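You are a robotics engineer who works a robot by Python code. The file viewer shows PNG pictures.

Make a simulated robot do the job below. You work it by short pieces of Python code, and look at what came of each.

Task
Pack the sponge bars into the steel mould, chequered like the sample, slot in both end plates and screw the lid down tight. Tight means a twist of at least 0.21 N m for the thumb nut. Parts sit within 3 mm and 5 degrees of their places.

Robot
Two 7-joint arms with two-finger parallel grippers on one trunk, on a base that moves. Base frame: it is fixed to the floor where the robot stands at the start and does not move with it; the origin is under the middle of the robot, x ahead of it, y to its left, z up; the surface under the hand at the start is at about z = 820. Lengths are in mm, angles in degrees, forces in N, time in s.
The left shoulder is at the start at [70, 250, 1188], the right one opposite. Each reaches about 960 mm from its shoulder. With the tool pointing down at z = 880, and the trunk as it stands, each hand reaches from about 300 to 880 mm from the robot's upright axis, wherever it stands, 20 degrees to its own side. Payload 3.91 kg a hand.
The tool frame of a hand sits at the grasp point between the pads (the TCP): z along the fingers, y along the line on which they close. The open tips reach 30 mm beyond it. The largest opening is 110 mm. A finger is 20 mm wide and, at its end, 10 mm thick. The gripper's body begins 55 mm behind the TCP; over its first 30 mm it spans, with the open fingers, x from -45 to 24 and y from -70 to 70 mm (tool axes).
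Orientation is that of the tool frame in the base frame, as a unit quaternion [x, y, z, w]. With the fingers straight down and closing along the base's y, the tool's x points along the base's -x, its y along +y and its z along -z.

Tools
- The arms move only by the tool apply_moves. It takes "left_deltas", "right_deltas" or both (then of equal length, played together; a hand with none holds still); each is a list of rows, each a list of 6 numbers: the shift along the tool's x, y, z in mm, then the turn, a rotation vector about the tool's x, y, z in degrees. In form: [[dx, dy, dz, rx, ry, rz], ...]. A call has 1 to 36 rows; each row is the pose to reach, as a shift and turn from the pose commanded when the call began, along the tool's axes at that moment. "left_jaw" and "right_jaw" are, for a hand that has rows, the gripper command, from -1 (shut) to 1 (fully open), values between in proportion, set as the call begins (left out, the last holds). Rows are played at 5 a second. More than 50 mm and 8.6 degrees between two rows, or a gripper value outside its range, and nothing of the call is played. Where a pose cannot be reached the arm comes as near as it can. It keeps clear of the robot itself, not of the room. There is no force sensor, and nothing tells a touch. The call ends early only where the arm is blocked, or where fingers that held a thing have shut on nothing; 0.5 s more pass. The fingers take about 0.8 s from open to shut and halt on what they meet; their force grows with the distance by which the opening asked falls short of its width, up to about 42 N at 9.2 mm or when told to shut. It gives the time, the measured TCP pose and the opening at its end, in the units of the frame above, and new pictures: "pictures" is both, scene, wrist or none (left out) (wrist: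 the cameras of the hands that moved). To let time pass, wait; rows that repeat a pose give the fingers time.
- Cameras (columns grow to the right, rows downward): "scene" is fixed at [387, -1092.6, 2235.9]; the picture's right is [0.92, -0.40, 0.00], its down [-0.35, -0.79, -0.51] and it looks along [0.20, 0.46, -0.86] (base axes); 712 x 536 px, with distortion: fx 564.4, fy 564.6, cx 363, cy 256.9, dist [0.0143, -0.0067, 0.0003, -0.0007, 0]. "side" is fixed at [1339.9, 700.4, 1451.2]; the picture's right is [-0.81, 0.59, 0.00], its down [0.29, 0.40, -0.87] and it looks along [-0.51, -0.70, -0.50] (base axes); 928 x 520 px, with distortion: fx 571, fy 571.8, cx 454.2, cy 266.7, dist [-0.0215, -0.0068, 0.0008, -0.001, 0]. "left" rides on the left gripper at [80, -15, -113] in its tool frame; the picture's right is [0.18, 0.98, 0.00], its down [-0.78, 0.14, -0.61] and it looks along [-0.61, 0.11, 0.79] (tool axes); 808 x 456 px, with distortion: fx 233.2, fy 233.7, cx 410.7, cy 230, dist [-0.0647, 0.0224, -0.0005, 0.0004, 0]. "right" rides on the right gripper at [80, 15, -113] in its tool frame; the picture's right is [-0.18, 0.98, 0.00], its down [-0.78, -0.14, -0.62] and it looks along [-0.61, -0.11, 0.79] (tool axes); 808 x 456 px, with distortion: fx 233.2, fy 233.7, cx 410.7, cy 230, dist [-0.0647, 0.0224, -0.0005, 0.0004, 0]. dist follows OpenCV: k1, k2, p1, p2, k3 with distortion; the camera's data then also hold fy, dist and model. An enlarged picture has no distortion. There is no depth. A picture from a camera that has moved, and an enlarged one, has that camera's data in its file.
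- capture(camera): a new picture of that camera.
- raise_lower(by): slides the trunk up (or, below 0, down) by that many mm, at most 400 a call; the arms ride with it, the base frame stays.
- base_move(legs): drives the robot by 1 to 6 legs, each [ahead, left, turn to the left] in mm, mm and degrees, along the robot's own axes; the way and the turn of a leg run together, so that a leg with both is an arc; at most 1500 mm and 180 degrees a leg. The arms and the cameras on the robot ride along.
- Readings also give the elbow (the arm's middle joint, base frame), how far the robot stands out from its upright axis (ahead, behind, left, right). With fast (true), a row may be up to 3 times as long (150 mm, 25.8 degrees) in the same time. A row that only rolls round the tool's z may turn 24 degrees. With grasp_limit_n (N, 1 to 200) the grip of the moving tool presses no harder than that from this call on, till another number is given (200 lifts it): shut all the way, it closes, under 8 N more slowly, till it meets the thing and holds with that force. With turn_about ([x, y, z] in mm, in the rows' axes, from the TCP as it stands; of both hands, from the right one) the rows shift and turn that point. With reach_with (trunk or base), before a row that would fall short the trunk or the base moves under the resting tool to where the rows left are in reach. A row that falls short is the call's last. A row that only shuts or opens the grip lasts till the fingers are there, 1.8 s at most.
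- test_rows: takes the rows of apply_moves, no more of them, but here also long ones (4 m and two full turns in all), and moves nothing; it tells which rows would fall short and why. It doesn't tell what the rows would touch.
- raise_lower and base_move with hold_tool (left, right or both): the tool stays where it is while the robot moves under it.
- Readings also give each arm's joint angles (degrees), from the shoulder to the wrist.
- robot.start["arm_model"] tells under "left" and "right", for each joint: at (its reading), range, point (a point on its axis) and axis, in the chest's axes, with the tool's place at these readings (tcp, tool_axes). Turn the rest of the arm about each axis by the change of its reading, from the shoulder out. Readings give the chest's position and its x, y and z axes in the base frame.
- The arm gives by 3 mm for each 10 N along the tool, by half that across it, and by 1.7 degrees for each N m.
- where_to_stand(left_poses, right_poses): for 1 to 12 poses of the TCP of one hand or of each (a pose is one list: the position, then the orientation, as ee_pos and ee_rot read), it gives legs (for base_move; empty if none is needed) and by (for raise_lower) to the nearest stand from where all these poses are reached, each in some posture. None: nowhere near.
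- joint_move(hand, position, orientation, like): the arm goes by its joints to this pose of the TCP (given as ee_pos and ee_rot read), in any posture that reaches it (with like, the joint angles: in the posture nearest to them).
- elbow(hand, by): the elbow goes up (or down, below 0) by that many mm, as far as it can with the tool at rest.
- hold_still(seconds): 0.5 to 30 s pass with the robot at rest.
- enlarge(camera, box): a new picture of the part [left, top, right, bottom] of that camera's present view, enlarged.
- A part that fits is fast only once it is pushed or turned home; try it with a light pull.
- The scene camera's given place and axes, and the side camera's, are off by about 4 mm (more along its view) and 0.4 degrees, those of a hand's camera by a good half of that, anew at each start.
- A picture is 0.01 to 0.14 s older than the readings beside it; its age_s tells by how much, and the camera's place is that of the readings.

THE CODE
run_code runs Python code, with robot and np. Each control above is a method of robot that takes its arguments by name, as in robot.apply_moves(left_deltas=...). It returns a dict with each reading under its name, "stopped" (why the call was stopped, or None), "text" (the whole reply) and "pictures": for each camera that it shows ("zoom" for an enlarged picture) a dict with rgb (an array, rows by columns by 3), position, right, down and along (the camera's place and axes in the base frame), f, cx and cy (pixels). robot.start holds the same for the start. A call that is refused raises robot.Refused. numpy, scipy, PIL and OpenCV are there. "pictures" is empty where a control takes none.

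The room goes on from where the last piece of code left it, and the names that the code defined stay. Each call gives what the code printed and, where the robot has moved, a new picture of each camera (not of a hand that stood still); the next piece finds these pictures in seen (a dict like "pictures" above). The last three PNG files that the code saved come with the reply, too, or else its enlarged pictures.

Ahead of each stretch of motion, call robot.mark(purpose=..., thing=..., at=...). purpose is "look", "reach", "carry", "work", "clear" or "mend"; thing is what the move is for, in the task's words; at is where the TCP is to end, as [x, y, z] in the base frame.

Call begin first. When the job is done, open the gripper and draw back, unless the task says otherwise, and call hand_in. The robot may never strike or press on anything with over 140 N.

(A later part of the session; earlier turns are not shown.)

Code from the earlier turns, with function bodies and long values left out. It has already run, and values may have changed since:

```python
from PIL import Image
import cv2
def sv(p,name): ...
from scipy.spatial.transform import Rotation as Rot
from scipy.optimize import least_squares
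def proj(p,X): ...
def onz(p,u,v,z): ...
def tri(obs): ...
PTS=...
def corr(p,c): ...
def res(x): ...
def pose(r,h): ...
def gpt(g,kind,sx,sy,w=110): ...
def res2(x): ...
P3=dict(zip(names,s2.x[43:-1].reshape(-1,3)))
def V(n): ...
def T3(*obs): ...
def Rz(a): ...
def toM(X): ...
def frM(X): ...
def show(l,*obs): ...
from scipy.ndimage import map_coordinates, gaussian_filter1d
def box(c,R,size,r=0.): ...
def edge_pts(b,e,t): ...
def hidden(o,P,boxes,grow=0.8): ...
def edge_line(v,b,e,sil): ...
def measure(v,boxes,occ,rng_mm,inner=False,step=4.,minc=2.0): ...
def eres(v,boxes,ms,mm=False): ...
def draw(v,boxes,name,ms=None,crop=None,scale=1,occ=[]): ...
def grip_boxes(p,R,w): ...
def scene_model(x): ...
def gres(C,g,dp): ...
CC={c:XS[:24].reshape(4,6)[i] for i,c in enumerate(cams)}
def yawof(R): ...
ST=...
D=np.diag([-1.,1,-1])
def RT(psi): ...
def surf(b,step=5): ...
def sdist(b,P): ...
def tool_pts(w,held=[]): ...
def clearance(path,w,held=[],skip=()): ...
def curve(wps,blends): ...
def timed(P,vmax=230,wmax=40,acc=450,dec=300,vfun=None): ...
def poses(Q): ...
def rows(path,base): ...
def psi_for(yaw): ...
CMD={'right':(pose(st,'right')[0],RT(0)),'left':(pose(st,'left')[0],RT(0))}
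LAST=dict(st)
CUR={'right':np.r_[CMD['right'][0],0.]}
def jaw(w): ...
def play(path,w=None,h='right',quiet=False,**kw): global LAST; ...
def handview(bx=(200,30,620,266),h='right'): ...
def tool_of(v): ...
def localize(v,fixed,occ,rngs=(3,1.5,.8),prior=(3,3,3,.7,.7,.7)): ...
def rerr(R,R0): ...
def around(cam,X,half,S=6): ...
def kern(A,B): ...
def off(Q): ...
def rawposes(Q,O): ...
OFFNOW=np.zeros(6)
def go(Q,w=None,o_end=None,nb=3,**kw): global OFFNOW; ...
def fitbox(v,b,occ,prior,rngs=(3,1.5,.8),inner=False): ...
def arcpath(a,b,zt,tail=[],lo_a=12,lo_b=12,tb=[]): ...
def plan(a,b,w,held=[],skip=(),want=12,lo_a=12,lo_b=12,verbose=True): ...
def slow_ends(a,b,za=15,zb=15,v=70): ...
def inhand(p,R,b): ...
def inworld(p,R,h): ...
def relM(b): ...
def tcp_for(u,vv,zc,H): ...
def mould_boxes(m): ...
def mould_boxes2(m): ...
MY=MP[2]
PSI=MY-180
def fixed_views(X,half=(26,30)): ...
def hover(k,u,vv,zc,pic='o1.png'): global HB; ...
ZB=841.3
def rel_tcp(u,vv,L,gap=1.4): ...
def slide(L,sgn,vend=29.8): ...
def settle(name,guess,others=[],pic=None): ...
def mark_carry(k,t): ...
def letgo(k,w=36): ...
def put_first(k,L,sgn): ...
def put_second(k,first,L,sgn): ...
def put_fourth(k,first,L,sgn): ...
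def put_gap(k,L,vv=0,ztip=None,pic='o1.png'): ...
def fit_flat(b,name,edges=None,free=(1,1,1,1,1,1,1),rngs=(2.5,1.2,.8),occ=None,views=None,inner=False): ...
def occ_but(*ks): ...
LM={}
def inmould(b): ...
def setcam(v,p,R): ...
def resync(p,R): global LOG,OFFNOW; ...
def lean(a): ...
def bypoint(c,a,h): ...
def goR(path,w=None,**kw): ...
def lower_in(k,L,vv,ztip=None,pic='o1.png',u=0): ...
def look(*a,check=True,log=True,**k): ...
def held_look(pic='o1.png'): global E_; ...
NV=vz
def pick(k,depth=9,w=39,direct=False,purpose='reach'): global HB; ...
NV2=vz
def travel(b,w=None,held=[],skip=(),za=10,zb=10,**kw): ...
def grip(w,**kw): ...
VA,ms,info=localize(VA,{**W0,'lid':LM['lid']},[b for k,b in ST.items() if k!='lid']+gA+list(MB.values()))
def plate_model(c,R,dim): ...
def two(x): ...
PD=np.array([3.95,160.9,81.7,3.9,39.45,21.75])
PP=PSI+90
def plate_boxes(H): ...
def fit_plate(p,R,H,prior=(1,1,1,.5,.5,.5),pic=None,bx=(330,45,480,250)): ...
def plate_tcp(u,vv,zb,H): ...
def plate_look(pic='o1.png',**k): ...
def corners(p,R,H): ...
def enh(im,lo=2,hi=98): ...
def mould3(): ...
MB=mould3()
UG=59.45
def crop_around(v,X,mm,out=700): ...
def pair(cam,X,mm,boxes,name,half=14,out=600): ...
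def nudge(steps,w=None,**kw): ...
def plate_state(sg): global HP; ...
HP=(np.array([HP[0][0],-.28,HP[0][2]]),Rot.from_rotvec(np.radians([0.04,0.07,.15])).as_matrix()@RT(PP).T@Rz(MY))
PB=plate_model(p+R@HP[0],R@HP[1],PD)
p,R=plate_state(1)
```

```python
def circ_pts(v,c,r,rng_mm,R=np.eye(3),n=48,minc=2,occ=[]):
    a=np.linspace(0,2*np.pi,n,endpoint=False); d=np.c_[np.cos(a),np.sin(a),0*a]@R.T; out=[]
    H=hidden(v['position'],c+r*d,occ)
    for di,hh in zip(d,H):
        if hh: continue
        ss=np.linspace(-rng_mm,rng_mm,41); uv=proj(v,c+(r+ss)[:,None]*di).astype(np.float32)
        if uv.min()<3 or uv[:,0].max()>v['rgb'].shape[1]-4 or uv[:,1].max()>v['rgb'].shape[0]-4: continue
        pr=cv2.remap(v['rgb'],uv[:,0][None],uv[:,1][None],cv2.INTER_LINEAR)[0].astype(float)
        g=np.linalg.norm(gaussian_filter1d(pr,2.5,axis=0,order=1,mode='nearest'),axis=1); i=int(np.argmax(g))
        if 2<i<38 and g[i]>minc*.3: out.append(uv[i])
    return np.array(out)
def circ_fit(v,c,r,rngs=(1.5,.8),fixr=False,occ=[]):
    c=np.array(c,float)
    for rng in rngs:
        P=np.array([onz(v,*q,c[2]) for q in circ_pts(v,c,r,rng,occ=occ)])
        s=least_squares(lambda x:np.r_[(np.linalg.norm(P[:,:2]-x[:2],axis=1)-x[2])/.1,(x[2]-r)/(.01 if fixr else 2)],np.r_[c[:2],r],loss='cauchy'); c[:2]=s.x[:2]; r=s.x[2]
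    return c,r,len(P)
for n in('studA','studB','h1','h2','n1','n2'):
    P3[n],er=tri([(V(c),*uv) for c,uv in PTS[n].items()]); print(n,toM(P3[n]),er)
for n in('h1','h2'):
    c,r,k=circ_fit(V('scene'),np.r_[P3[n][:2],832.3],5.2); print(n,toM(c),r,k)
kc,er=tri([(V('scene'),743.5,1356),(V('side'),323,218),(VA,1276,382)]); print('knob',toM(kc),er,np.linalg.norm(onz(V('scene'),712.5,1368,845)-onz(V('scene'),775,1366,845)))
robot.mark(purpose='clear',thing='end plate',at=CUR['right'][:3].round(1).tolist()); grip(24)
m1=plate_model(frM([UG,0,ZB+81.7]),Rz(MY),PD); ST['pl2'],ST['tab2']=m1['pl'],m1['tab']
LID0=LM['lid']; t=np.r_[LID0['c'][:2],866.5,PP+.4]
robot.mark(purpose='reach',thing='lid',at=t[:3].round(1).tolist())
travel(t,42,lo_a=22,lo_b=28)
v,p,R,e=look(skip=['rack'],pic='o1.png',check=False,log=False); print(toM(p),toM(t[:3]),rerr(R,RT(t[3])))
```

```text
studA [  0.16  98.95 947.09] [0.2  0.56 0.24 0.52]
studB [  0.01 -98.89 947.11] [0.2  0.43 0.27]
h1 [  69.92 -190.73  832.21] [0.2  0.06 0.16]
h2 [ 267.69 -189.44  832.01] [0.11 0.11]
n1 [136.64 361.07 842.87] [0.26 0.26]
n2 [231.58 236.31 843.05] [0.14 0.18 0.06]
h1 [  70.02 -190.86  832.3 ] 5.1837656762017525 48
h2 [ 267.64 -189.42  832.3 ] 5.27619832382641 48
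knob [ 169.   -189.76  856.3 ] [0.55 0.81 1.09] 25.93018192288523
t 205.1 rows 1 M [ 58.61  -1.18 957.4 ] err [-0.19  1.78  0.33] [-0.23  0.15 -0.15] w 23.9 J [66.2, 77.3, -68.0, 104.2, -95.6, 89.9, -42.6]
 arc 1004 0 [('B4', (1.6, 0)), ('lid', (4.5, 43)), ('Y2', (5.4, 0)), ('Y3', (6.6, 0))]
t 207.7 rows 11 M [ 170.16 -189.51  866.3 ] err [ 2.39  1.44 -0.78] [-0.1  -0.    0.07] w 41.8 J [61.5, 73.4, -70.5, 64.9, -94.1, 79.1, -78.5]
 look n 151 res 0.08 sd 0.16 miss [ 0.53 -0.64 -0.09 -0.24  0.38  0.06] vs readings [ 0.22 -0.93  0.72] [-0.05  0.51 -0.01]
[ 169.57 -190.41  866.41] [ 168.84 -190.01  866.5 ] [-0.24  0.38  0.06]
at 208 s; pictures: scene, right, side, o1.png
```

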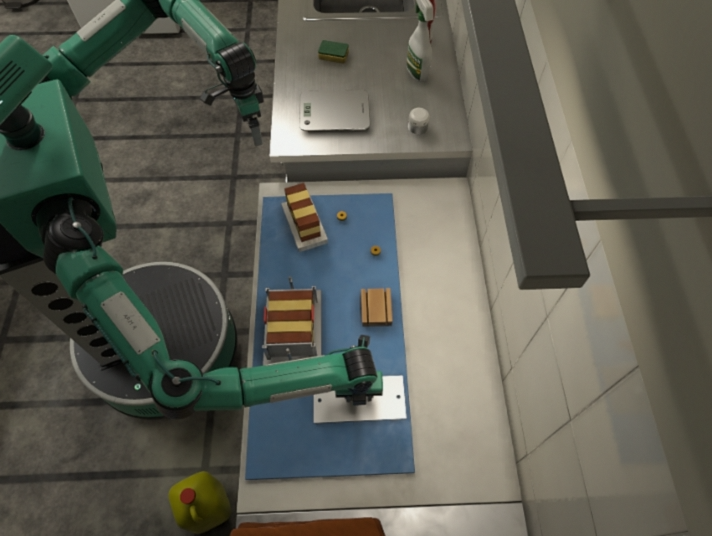

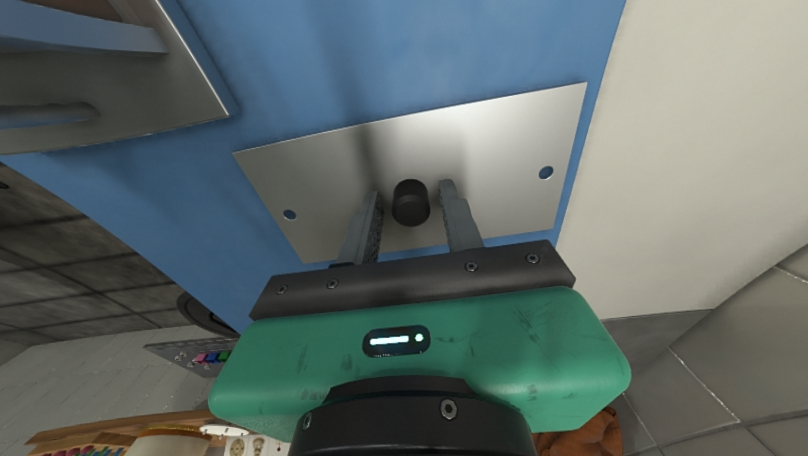

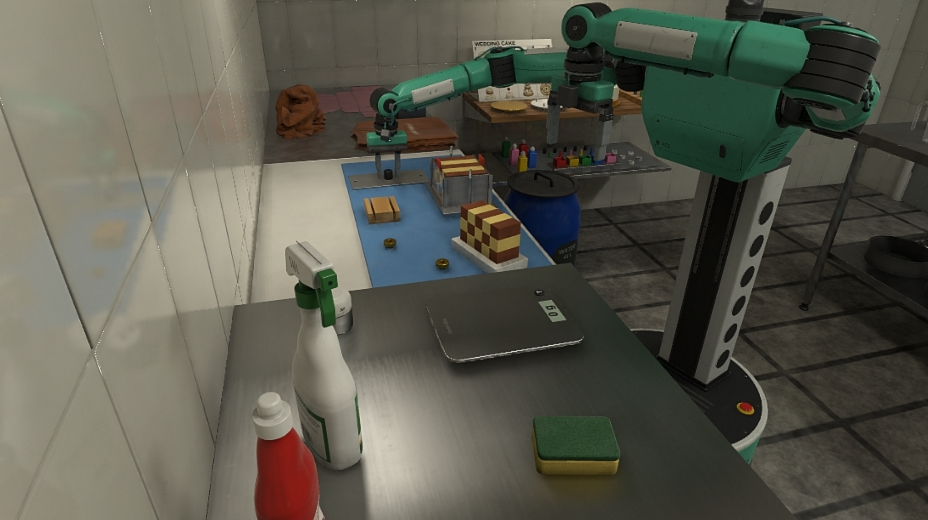

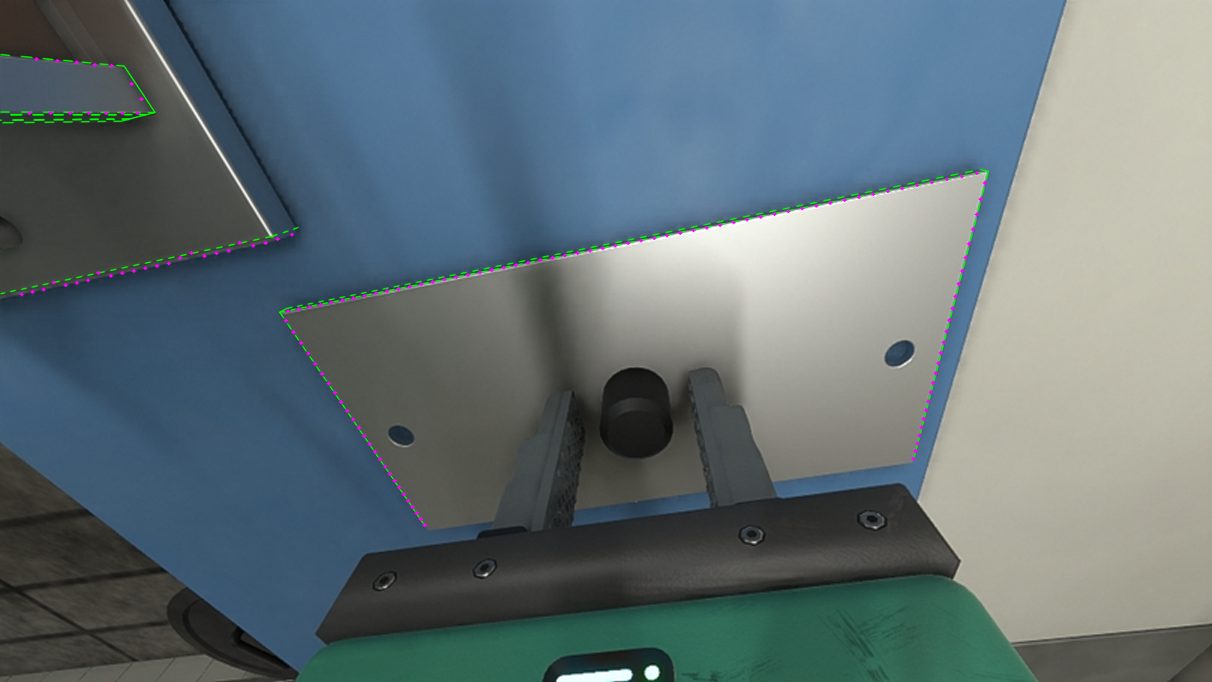

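```python
nudge([(-.6,.2,-.5,0)],0,grasp_limit_n=200); assert 21<LAST['right_grip_width']<27
LS=[109.0,227.7,5.0]
HL=box([0,-.25,866.0-829.8],RT(PSI).T@Rz(MY),LS,.5)
del ST['lid'],ST['knob'],LM['lid']
t=np.r_[frM([0,0,954.5])-RT(PSI)@HL['c'],PSI]
robot.mark(purpose='carry',thing='lid',at=(t[:3]-[0,0,26.7]).round(1).tolist())
travel(t,held=[HL],lo_a=20,lo_b=8,want=14,zb=4)
v,p,R,e=look([HL],skip=['rack'],check=False,log=False); print(toM(p),toM(t[:3]),rerr(R,RT(t[3])))
def lid_state(p,R):
    vs=fixed_views(frM([0,0,945]),(52,36)); gb=grip_boxes(p,R,25)
    b2,ms,info=fitbox(vs,inworld(p,R,HL),gb+[ST['tab1'],ST['tab2']],(2,2,2,1,1,1),rngs=(2.5,1.2,.8)); print('lid (fixed cams)',relM(b2),info)
    print('lid (hand pose)',relM(inworld(p,R,HL)))
    draw(vs[0],{'l':b2},'o1.png',ms,scale=1.5); sv(vs[1],'o2.png'); return b2
b2=lid_state(p,R); sv(handview((230,110,620,270)),'o3.png')
```

```text
t 208.3 rows 1 M [ 170.48 -188.95  865.9 ] err [ 3.38  1.43 -0.68] [-0.17  0.09  0.07] w 25.1 J [61.5, 73.4, -70.5, 64.9, -94.1, 79.1, -78.4]
 arc 1024 0 [('studB', (11.4, 48)), ('studA', (11.4, 48)), ('tab2', (14.5, 48)), ('tab1', (14.5, 48))]
t 212.8 rows 20 M [  2.15  -1.92 990.9 ] err [ 2.3  -0.71  0.68] [0.06 0.04 0.15] w 25.5 J [65.0, 83.6, -63.6, 115.5, -92.3, 92.2, 52.4]
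 look n 324 res 0.14 sd 0.10 miss [ 0.08 -1.56 -0.18  0.02 -0.07  0.11] vs readings [-0.93  0.41  0.53] [ 0.08  0.26 -0.06]
[  0.64  -1.67 990.52] [  0.    -0.25 990.7 ] [ 0.02 -0.07  0.11]
lid (fixed cams) [  0.75  -0.79 954.4    0.01   0.     0.22] (439, np.float64(0.16), array([0.03, 0.05, 0.04, 0.02, 0.03, 0.02]))
lid (hand pose) [  0.68  -1.39 954.32   0.04  -0.06   0.11]
at 213 s; pictures: scene, right, side, o1.png, o2.png, o3.png
```

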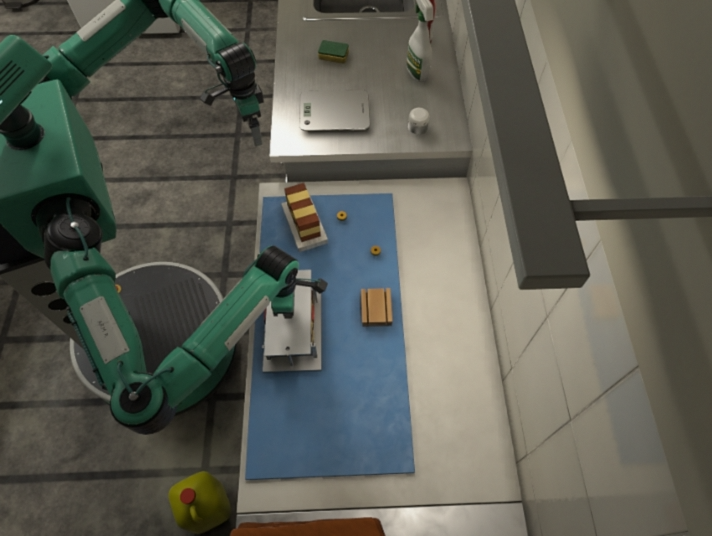

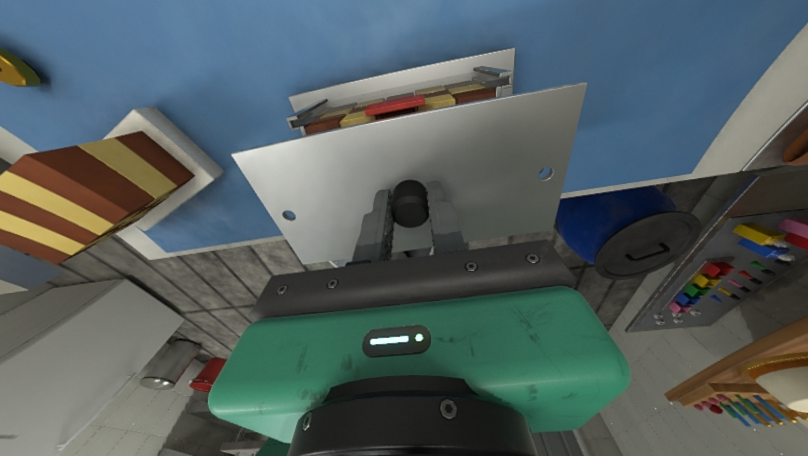

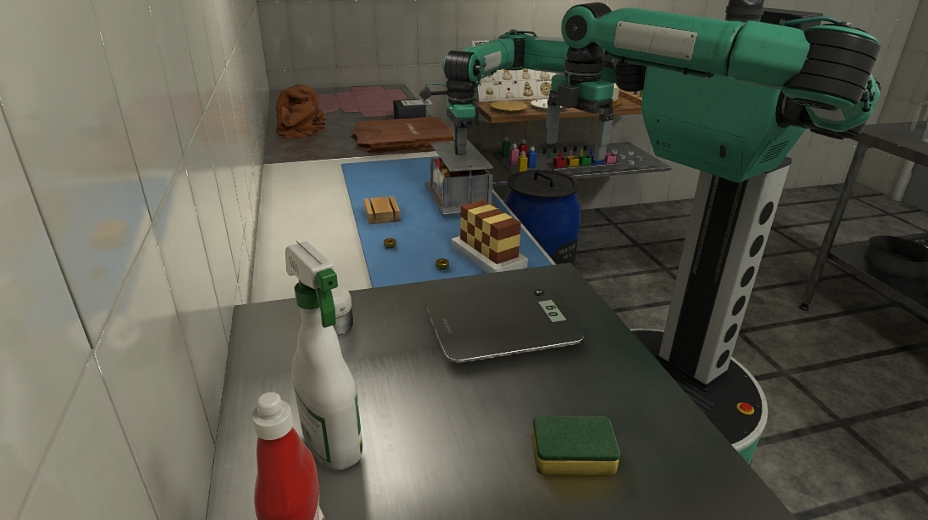

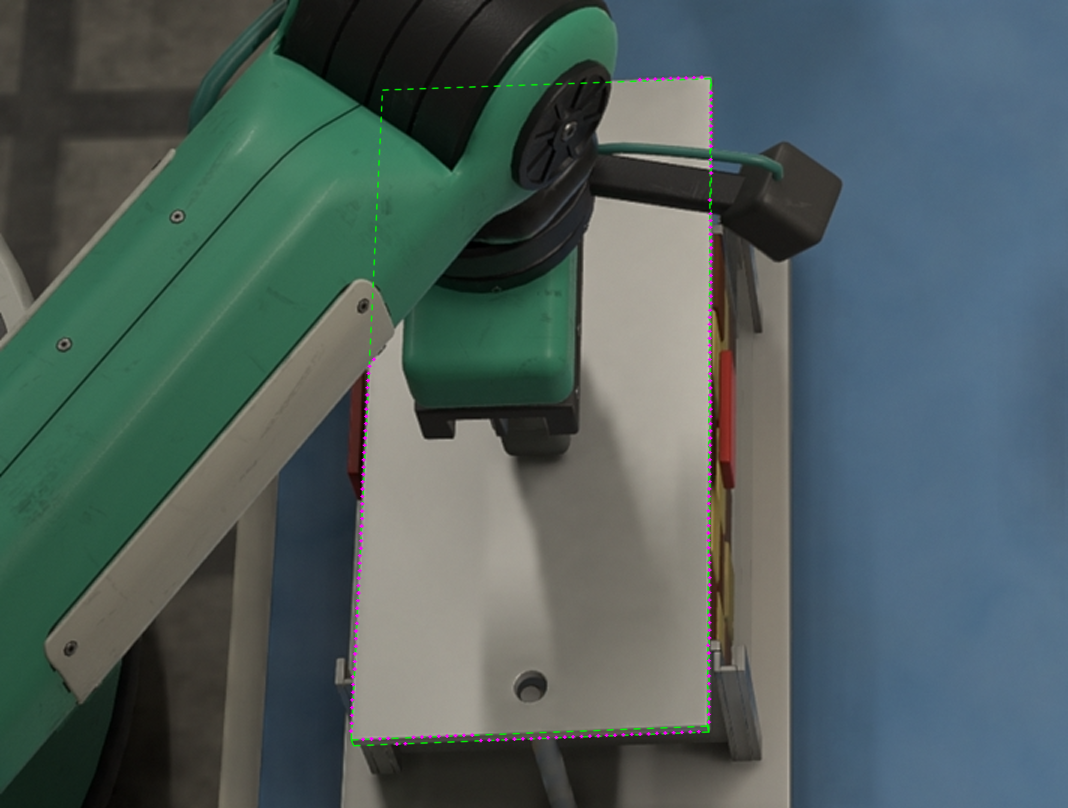

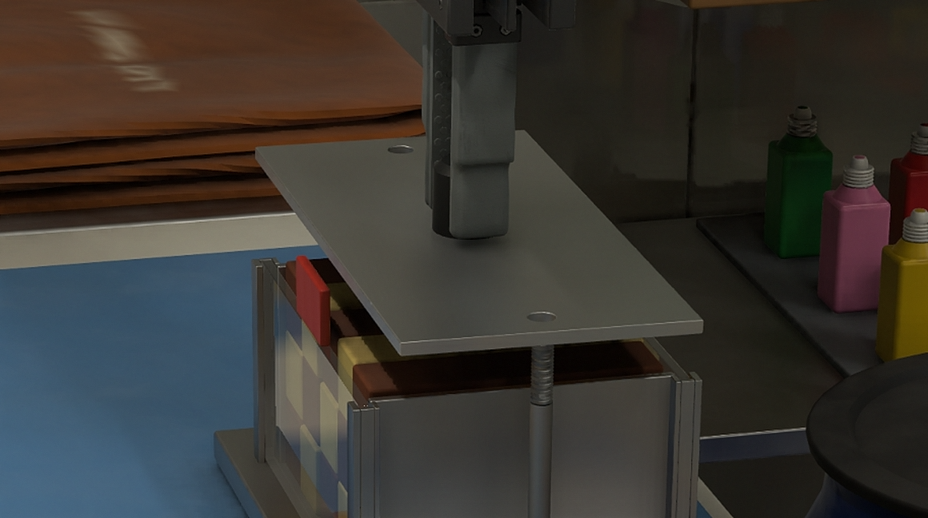

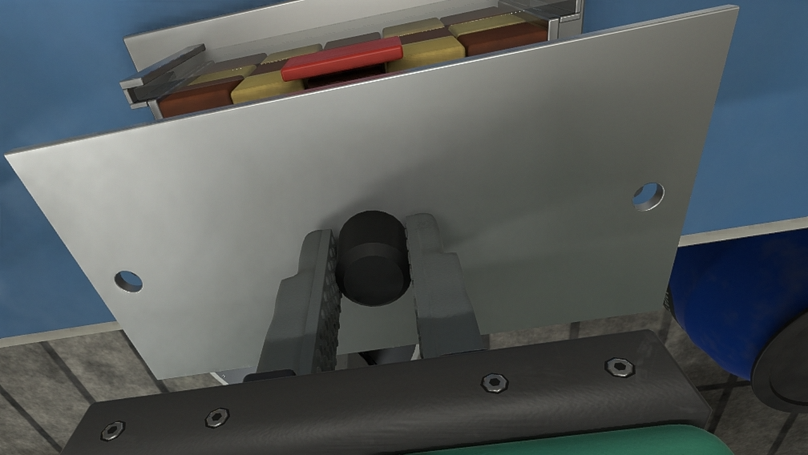

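```python
nudge([(-.65,1.0,z,-.24) for z in(-1,-2.5,-4.5,-6.5,-8.5)])
v,p,R,e=look([HL],skip=['rack'],check=False,log=False); b2=lid_state(p,R); q=relM(b2)
assert abs(q[2]-945.9)<1.2 and np.abs(q[3:5]).max()<.5
nudge([(.08-q[0],-q[1],-z,-q[5]) for z in(2,6,11,15,17.5,q[2]-927.8+.6)])
v,p,R,e=look([HL],skip=['rack'],check=False,log=False); b2=lid_state(p,R)
```

```text
t 214.3 rows 5 M [  0.5    1.19 982.6 ] err [2.13 1.62 0.88] [ 0.06  0.04 -0.08] w 25.5 J [64.1, 83.5, -64.1, 115.7, -93.0, 91.1, 53.3]
 look n 316 res 0.14 sd 0.10 miss [-0.02 -0.48 -0.47  0.    0.07 -0.13] vs readings [-0.21 -0.31 -0.18] [ 0.07  0.41 -0.08]
lid (fixed cams) [ -0.5    1.02 945.61  -0.09   0.15  -0.26] (439, np.float64(0.17), array([0.03, 0.05, 0.04, 0.02, 0.03, 0.02]))
lid (hand pose) [ -0.54   0.53 945.53  -0.03   0.07  -0.37]
t 215.7 rows 6 M [  1.46   0.39 964.6 ] err [2.57 1.69 1.29] [0.1  0.26 0.24] w 25.5 J [62.4, 83.5, -65.0, 115.2, -94.1, 88.9, 52.3]
 look n 296 res 0.08 sd 0.08 miss [-0.04 -1.05  0.1   0.01  0.22  0.14] vs readings [ 0.04 -0.57  0.18] [ 0.03  0.33 -0.13]
lid (fixed cams) [  0.22  -0.79 927.97  -0.09   0.3    0.27] (409, np.float64(0.34), array([0.03, 0.05, 0.04, 0.02, 0.05, 0.02]))
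lid (hand pose) [  0.15  -1.06 927.68  -0.07   0.21   0.16]
at 216 s; pictures: scene, right, side, o1.png, o2.png
```

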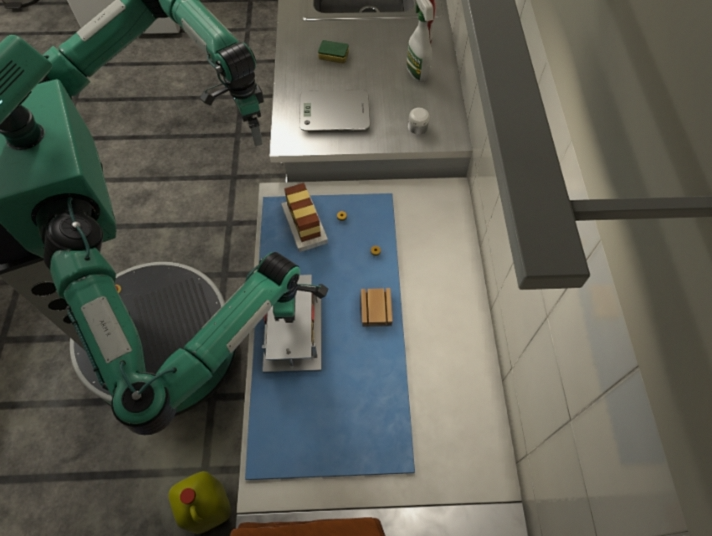

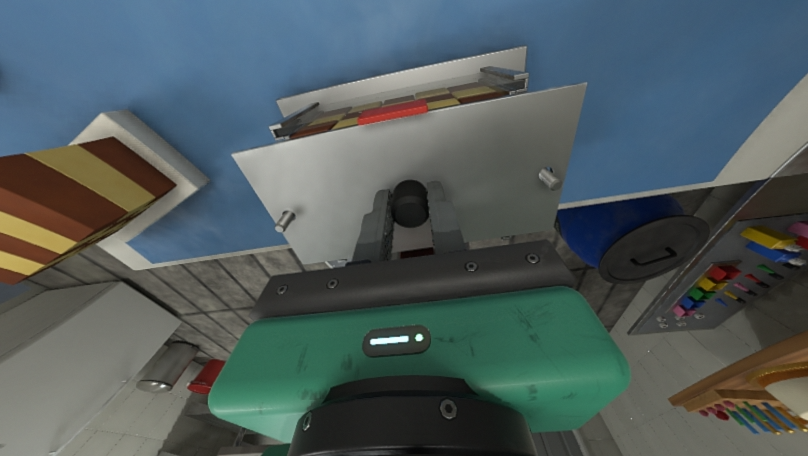

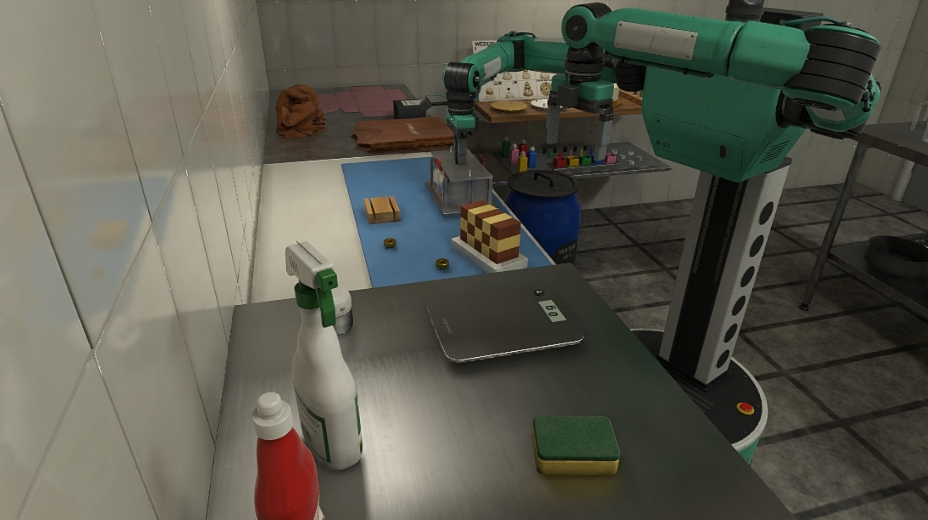

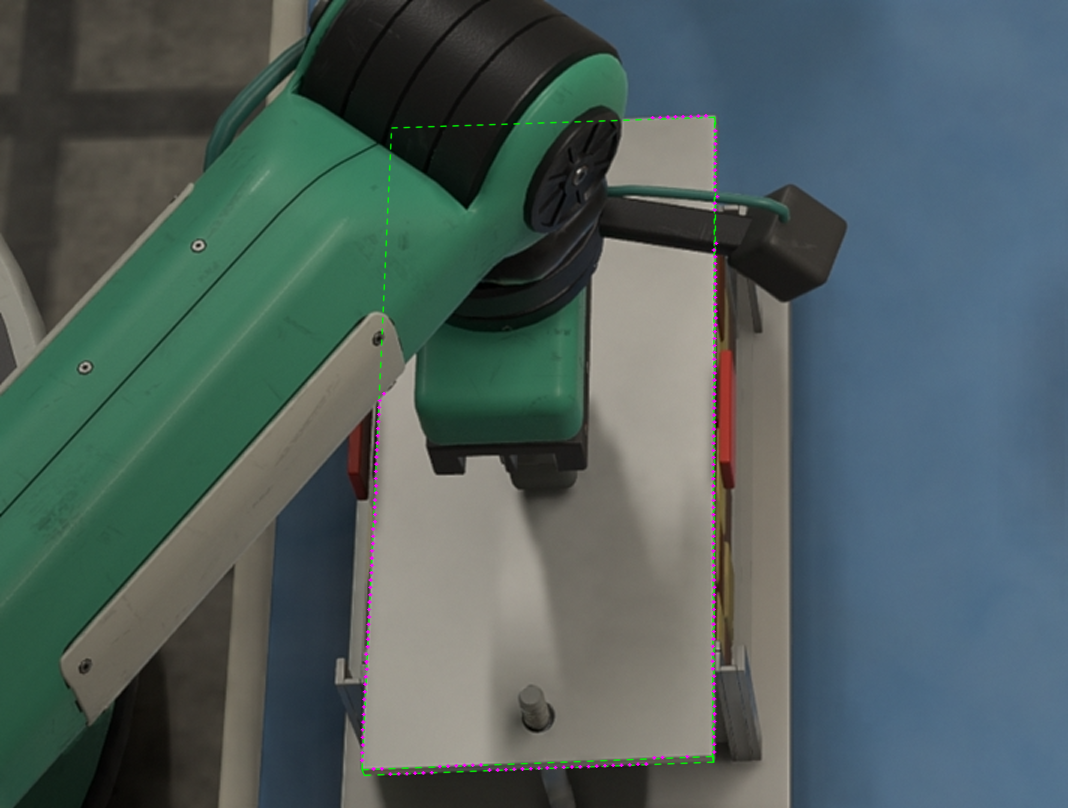

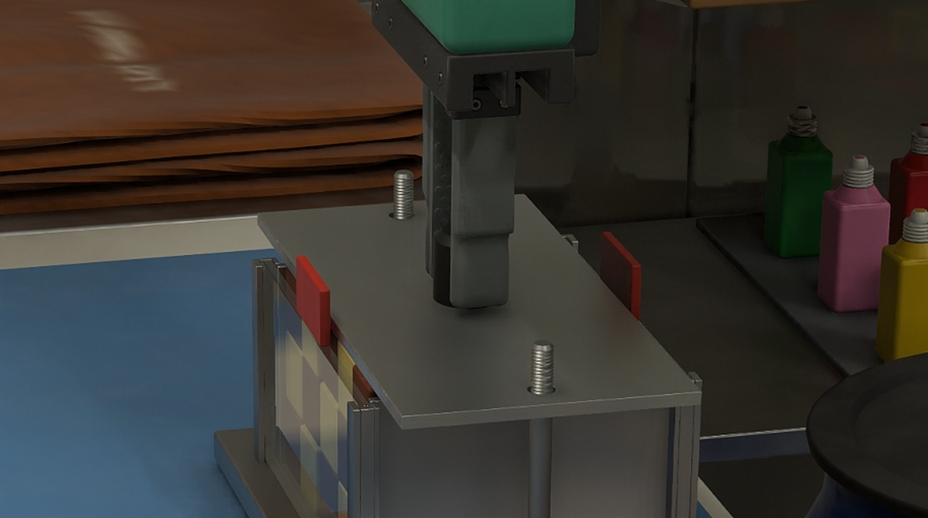

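```python
def topview(v,c,mm=20,out=600,yaw=0):
    g=np.linspace(-mm,mm,out); X,Y=np.meshgrid(g,-g); P=np.c_[X.ravel(),Y.ravel(),0*X.ravel()]@Rz(yaw).T+c
    uv=proj(v,P).astype(np.float32); return cv2.remap(v['rgb'],uv[:,0].reshape(out,out),uv[:,1].reshape(out,out),cv2.INTER_CUBIC)
def poly_fit(v,c,r0=13.6,occ=[],rng=1.6):
    c=np.array(c,float); P=np.array([onz(v,*q,c[2]) for q in circ_pts(v,c,r0,rng,n=144,occ=occ)]); best=None
    def f(x):
        d=P[:,:2]-x[:2]; a=(np.degrees(np.arctan2(d[:,1],d[:,0]))-x[3]+15)%30-15; return (np.linalg.norm(d,axis=1)*np.cos(np.radians(a))-x[2])/.08
    for a0 in(0,7.5,15,22.5):
        s=least_squares(f,np.r_[c[:2],r0,a0],loss='cauchy')
        if best is None or s.cost<best.cost: best=s
    x=best.x; return np.r_[x[:2],c[2]],round(x[2],2),round(x[3]%30,1),round(np.median(abs(best.fun))*.08,2),len(P)
ims=[]
for n in('n1','n2'):
    for q in(NV,NV2,V('scene')):
        c=np.r_[P3[n][:2],843.1]; print(n,poly_fit(q,c,13.3),circ_fit(q,c,4.8)[:2]); ims.append(topview(q,c,out=400))
Image.fromarray(np.vstack([np.hstack(ims[:3]),np.hstack(ims[3:])])).save('o1.png')
q=crop_around(corr(around('side',frM([0,99,938]),12),CC['side']),frM([0,99,938]),14,600); q2=crop_around(corr(around('side',P3['n1'],14),CC['side']),P3['n1']-[0,0,8],20,600)
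Image.fromarray(np.hstack([enh(q['rgb']),enh(q2['rgb'])])).save('o2.png')
```

```text
n1 (array([ 719.86, -186.61,  843.1 ]), np.float64(13.82), np.float64(10.0), np.float64(0.05), 144) (array([ 719.83, -186.57,  843.1 ]), np.float64(4.988273392873063))
n1 (array([ 719.74, -186.63,  843.1 ]), np.float64(13.76), np.float64(10.0), np.float64(0.04), 144) (array([ 719.73, -186.59,  843.1 ]), np.float64(5.004659437683418))
n1 (array([ 720.02, -186.74,  843.1 ]), np.float64(13.78), np.float64(9.7), np.float64(0.05), 144) (array([ 720.06, -186.65,  843.1 ]), np.float64(4.917189475447631))
n2 (array([ 762.4 , -337.76,  843.1 ]), np.float64(13.78), np.float64(27.4), np.float64(0.03), 144) (array([ 762.43, -337.75,  843.1 ]), np.float64(5.0297567698589))
n2 (array([ 762.38, -337.73,  843.1 ]), np.float64(13.77), np.float64(27.5), np.float64(0.02), 144) (array([ 762.39, -337.74,  843.1 ]), np.float64(5.0235652693301915))
n2 (array([ 762.7 , -337.59,  843.1 ]), np.float64(13.74), np.float64(27.4), np.float64(0.06), 144) (array([ 762.66, -337.49,  843.1 ]), np.float64(4.9004133357924875))
at 216 s; pictures: o1.png, o2.png
```

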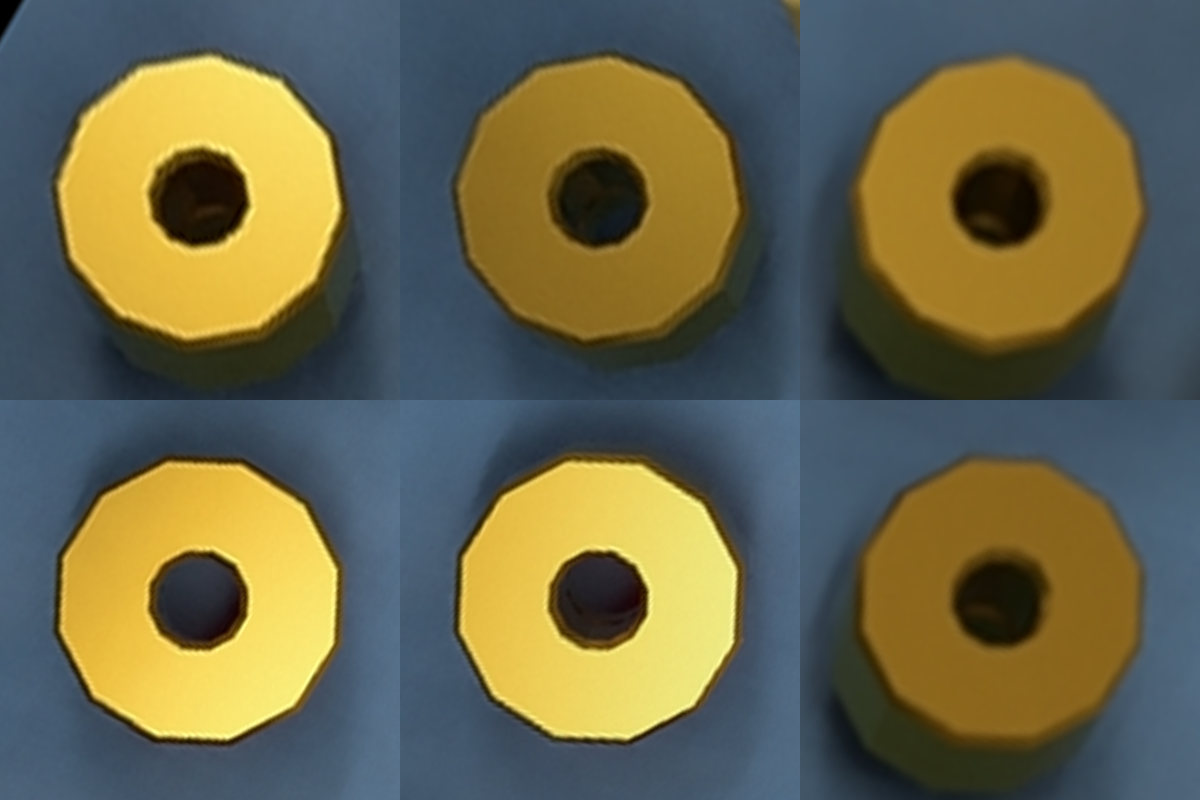

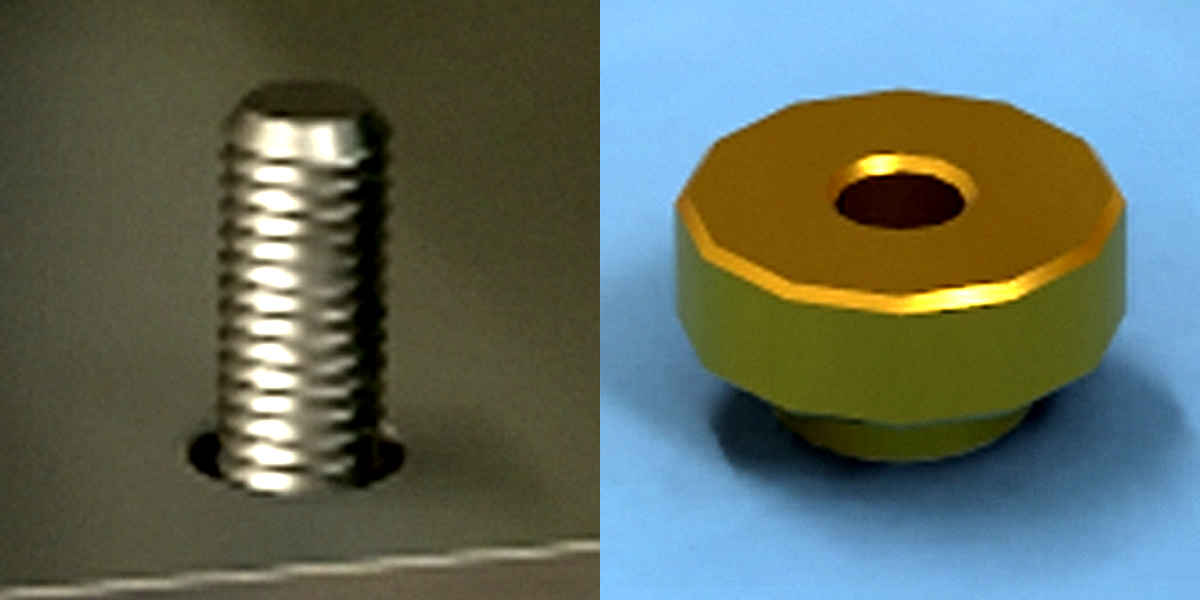

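```python
robot.mark(purpose='clear',thing='lid',at=CUR['right'][:3].round(1).tolist()); grip(42)
b2,ms,info=fitbox(fixed_views(frM([0,0,945]),(52,36)),b2,grip_boxes(p,R,42)+[ST['tab1'],ST['tab2']],(2,2,2,1,1,1),rngs=(1.2,.8)); print(relM(b2))
ST['lid']=b2; ST['knob']=box(b2['c']+[0,0,14.5],Rz(MY),[26,26,24]); LM['lid']=dict(b2,edges=[(0,-1,1),(0,1,1),(1,-1,1),(1,1,1),(0,-1,-1),(0,1,-1),(1,-1,-1),(1,1,-1)])
NUT={'n1':(np.array([719.87,-186.65]),9.9),'n2':(np.array([762.5,-337.68]),27.4)}
def nut_reach(n,ps):
    t=np.r_[NUT[n][0],827.2+33.3,ps]; robot.mark(purpose='reach',thing='thumb nut',at=t[:3].round(1).tolist())
    travel(t,42,lo_a=26,lo_b=22); return t
t=nut_reach('n2',27.4-120)
v,p,R,e=look(skip=['rack'],check=False,log=False,pic='o1.png'); print(p-t[:3],rerr(R,RT(t[3])))
pr_,Rr=pose(LAST,'right'); vz=setcam(handview((345,160,475,240)),np.r_[p[:2],(p[2]+pr_[2])/2],R)
f=poly_fit(vz,np.r_[NUT['n2'][0],843.1],13.7,occ=grip_boxes(p,R,42),rng=2.5); print(f,f[0][:2]-p[:2]); sv(vz,'o2.png'); sv(around('side',t[:3]-[0,0,15],20),'o3.png')
```

```text
t 216.3 rows 1 M [  1.38  -0.5  964.2 ] err [2.17 0.89 0.89] [-0.16  0.08  0.13] w 42.1 J [62.2, 83.5, -65.1, 115.4, -94.4, 88.5, 52.5]
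[ -0.1   -0.92 927.53  -0.22   0.55   0.32]
 arc 1015 0 [('lid', (3.5, 0)), ('n2', (6.4, 59)), ('knob', (7.3, 0)), ('Y3', (8.5, 0))]
t 220.8 rows 20 M [231.85 238.45 862.  ] err [2.14 2.43 0.24] [-0.25 -0.11  0.04] w 42.1 J [72.8, 31.9, -75.0, 53.7, -105.6, 85.7, -67.0]
 look n 110 res 0.08 sd 0.16 miss [ 0.3   1.57  1.43 -0.38 -0.34  0.23] vs readings [0.18 0.08 0.69] [-0.13 -0.26  0.22]
[0.3  1.57 1.43] [-0.38 -0.34  0.23]
(array([ 762.91, -338.04,  843.1 ]), np.float64(13.79), np.float64(27.5), np.float64(0.03), 144) [ 0.11 -1.92]
at 221 s; pictures: scene, right, side, o1.png, o2.png, o3.png
```

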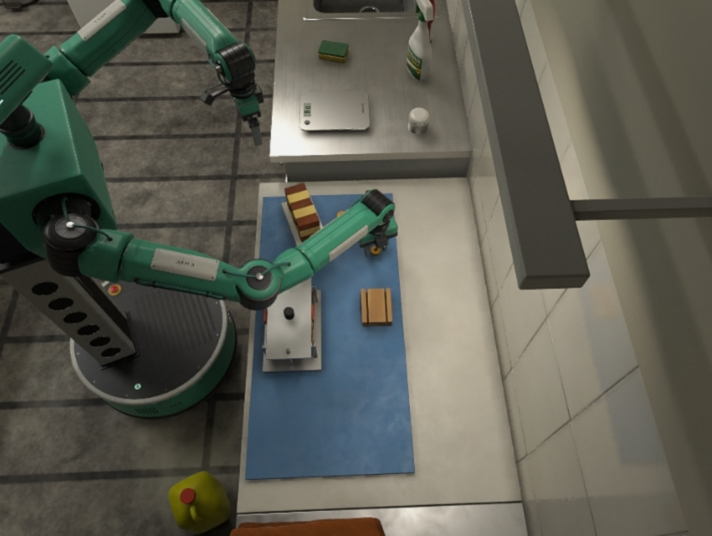

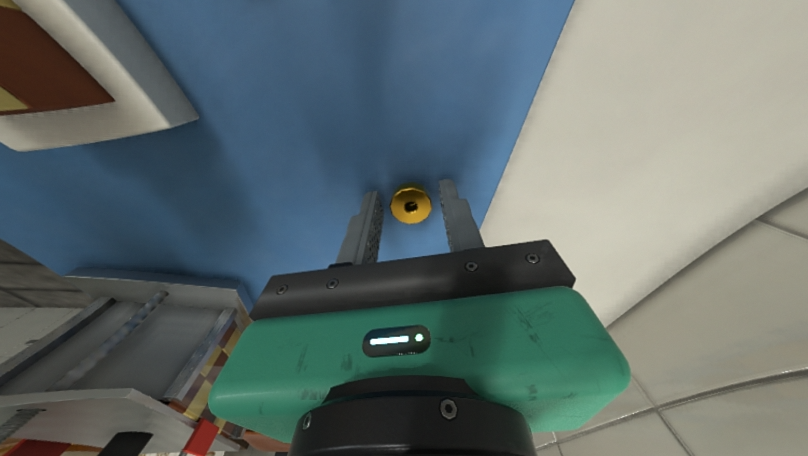

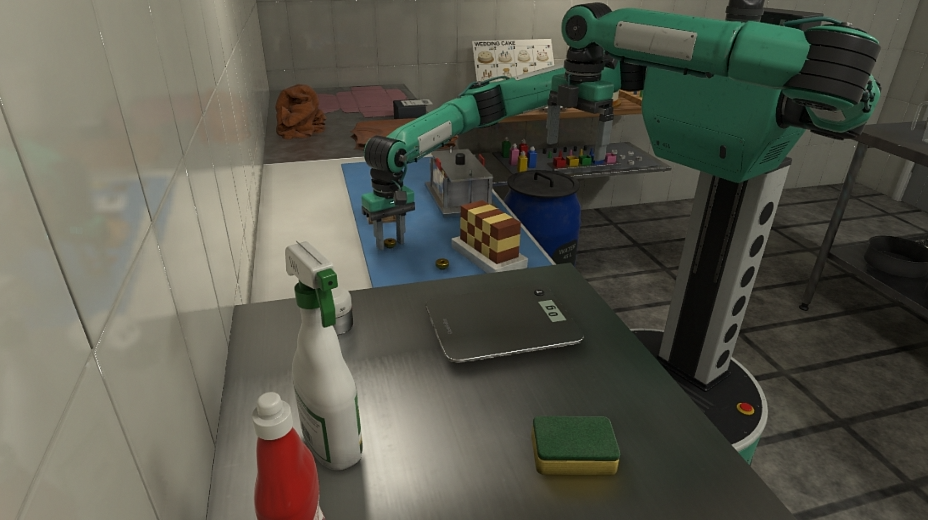

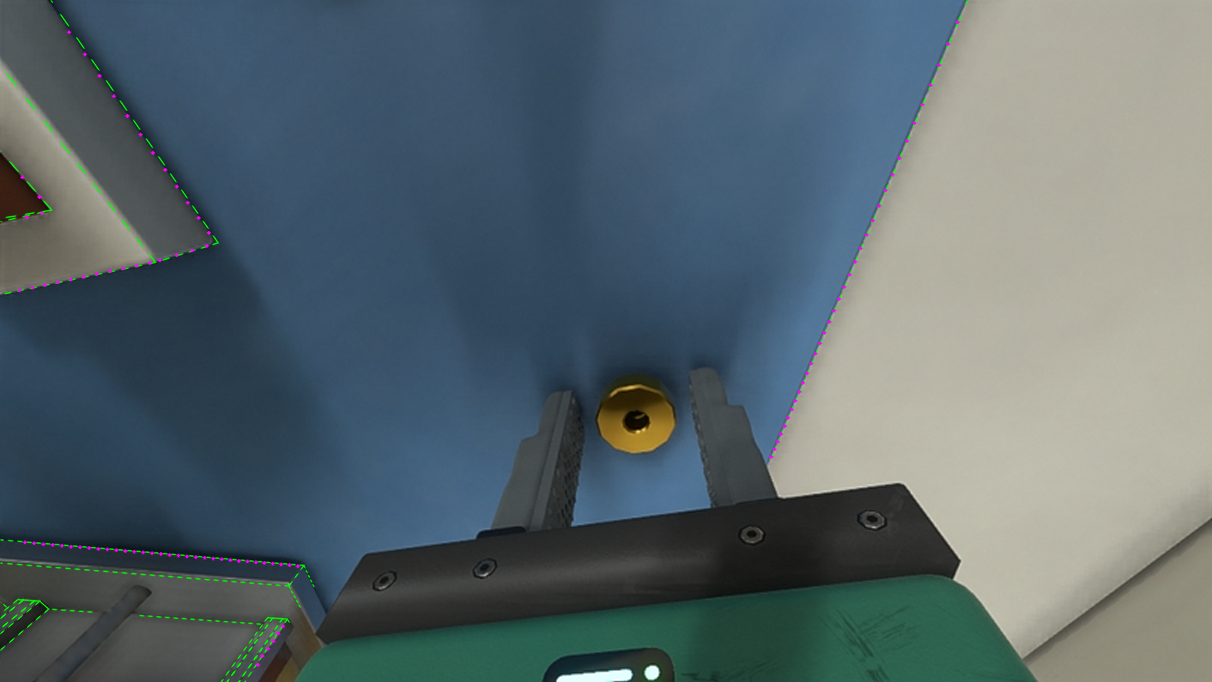

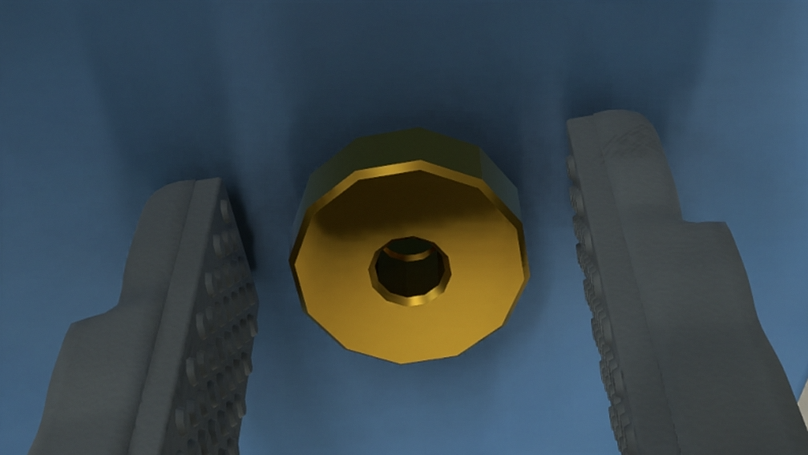

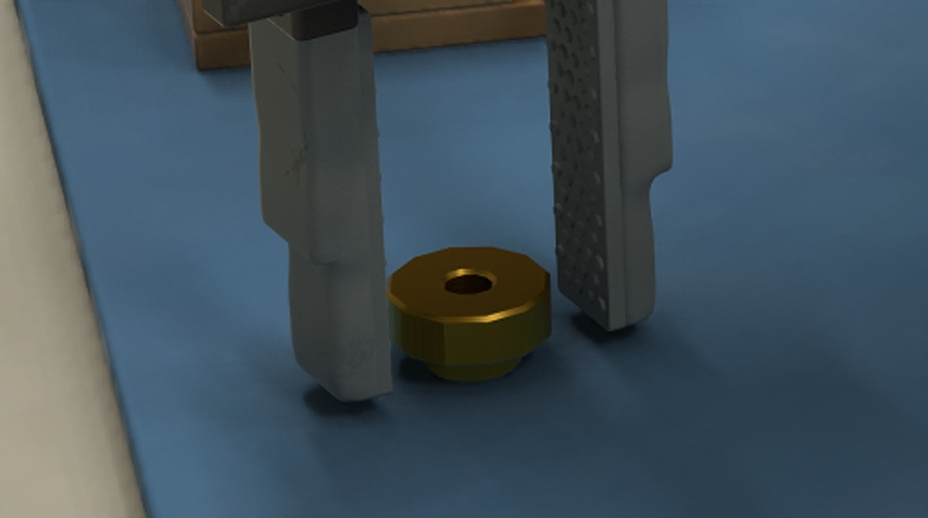

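```python
def wnudge(d,dpsi=0,w=None,**kw): return go([CUR['right']+np.r_[d,dpsi]],w,o_end=OFFNOW,nb=1,**kw)
wnudge([.1,-1.9,-.6],0,0,grasp_limit_n=15); assert 26.5<LAST['right_grip_width']<30.5
def nut_in_hand(hz):
    """nut top centre in tool axes for an assumed depth; apparent size gives the true depth"""
    vz=setcam(handview((345,160,475,240)),np.zeros(3),D)
    for _ in range(2):
        f=poly_fit(vz,np.array([0,-.2,-hz]),13.7,occ=[dict(b,grow=.2) for b in grip_boxes(np.zeros(3),D,LAST['right_grip_width']+.6)],rng=2.2); hz2=(119.6+hz)*13.78/f[1]-119.6
    return D@f[0],f[1:],hz2
print(nut_in_hand(18.2))
HN=nut_in_hand(18.2)[0]+[0,0,16]   # nut's lower face in tool axes
del ST['n2']
SA=frM([.12,98.95,947.1]); SB=frM([.03,-98.9,947.1])
def nut_tcp(S,zb,ps): return np.r_[np.r_[S[:2],zb]-RT(ps)@HN,ps]
for ps in(20,10):
    t=nut_tcp(SA,951.5,ps); Q=timed(plan(CUR['right'],t,29,[box(HN-[0,0,8],np.eye(3),[29,29,16])],lo_b=6,want=14))
    Q2=np.vstack([Q[1::2],Q[-1:],[nut_tcp(SA,945,ps-a) for a in range(40,321,40)]])
    print(ps,len(Q),robot.test_rows(right_deltas=rows(rawposes(Q2,off(Q2)),CMD['right']))['text'])
```

```text
t 222.0 rows 1 M [229.84 236.48 861.2 ] err [-0.56  3.23  0.04] [-0.08  0.21  0.2 ] w 29.4 J [72.7, 31.9, -74.9, 53.4, -105.3, 85.8, -67.4]
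(array([-0.02, -0.31, 18.2 ]), (np.float64(13.87), np.float64(29.7), np.float64(0.04), 143), np.float64(17.30583994232157))
 arc 1017 0 [('studA', (11.0, 50)), ('lid', (28.6, 50)), ('B1', (34.1, 50)), ('w1', (35.9, 50))]
20 19 every row is in reach
 arc 1017 0 [('studA', (7.3, 50)), ('lid', (24.9, 50)), ('B1', (30.6, 50)), ('w1', (32.2, 50))]
10 18 every row is in reach
at 222 s; pictures: scene, right, side, 533_zoom.png, 534_zoom.png
```

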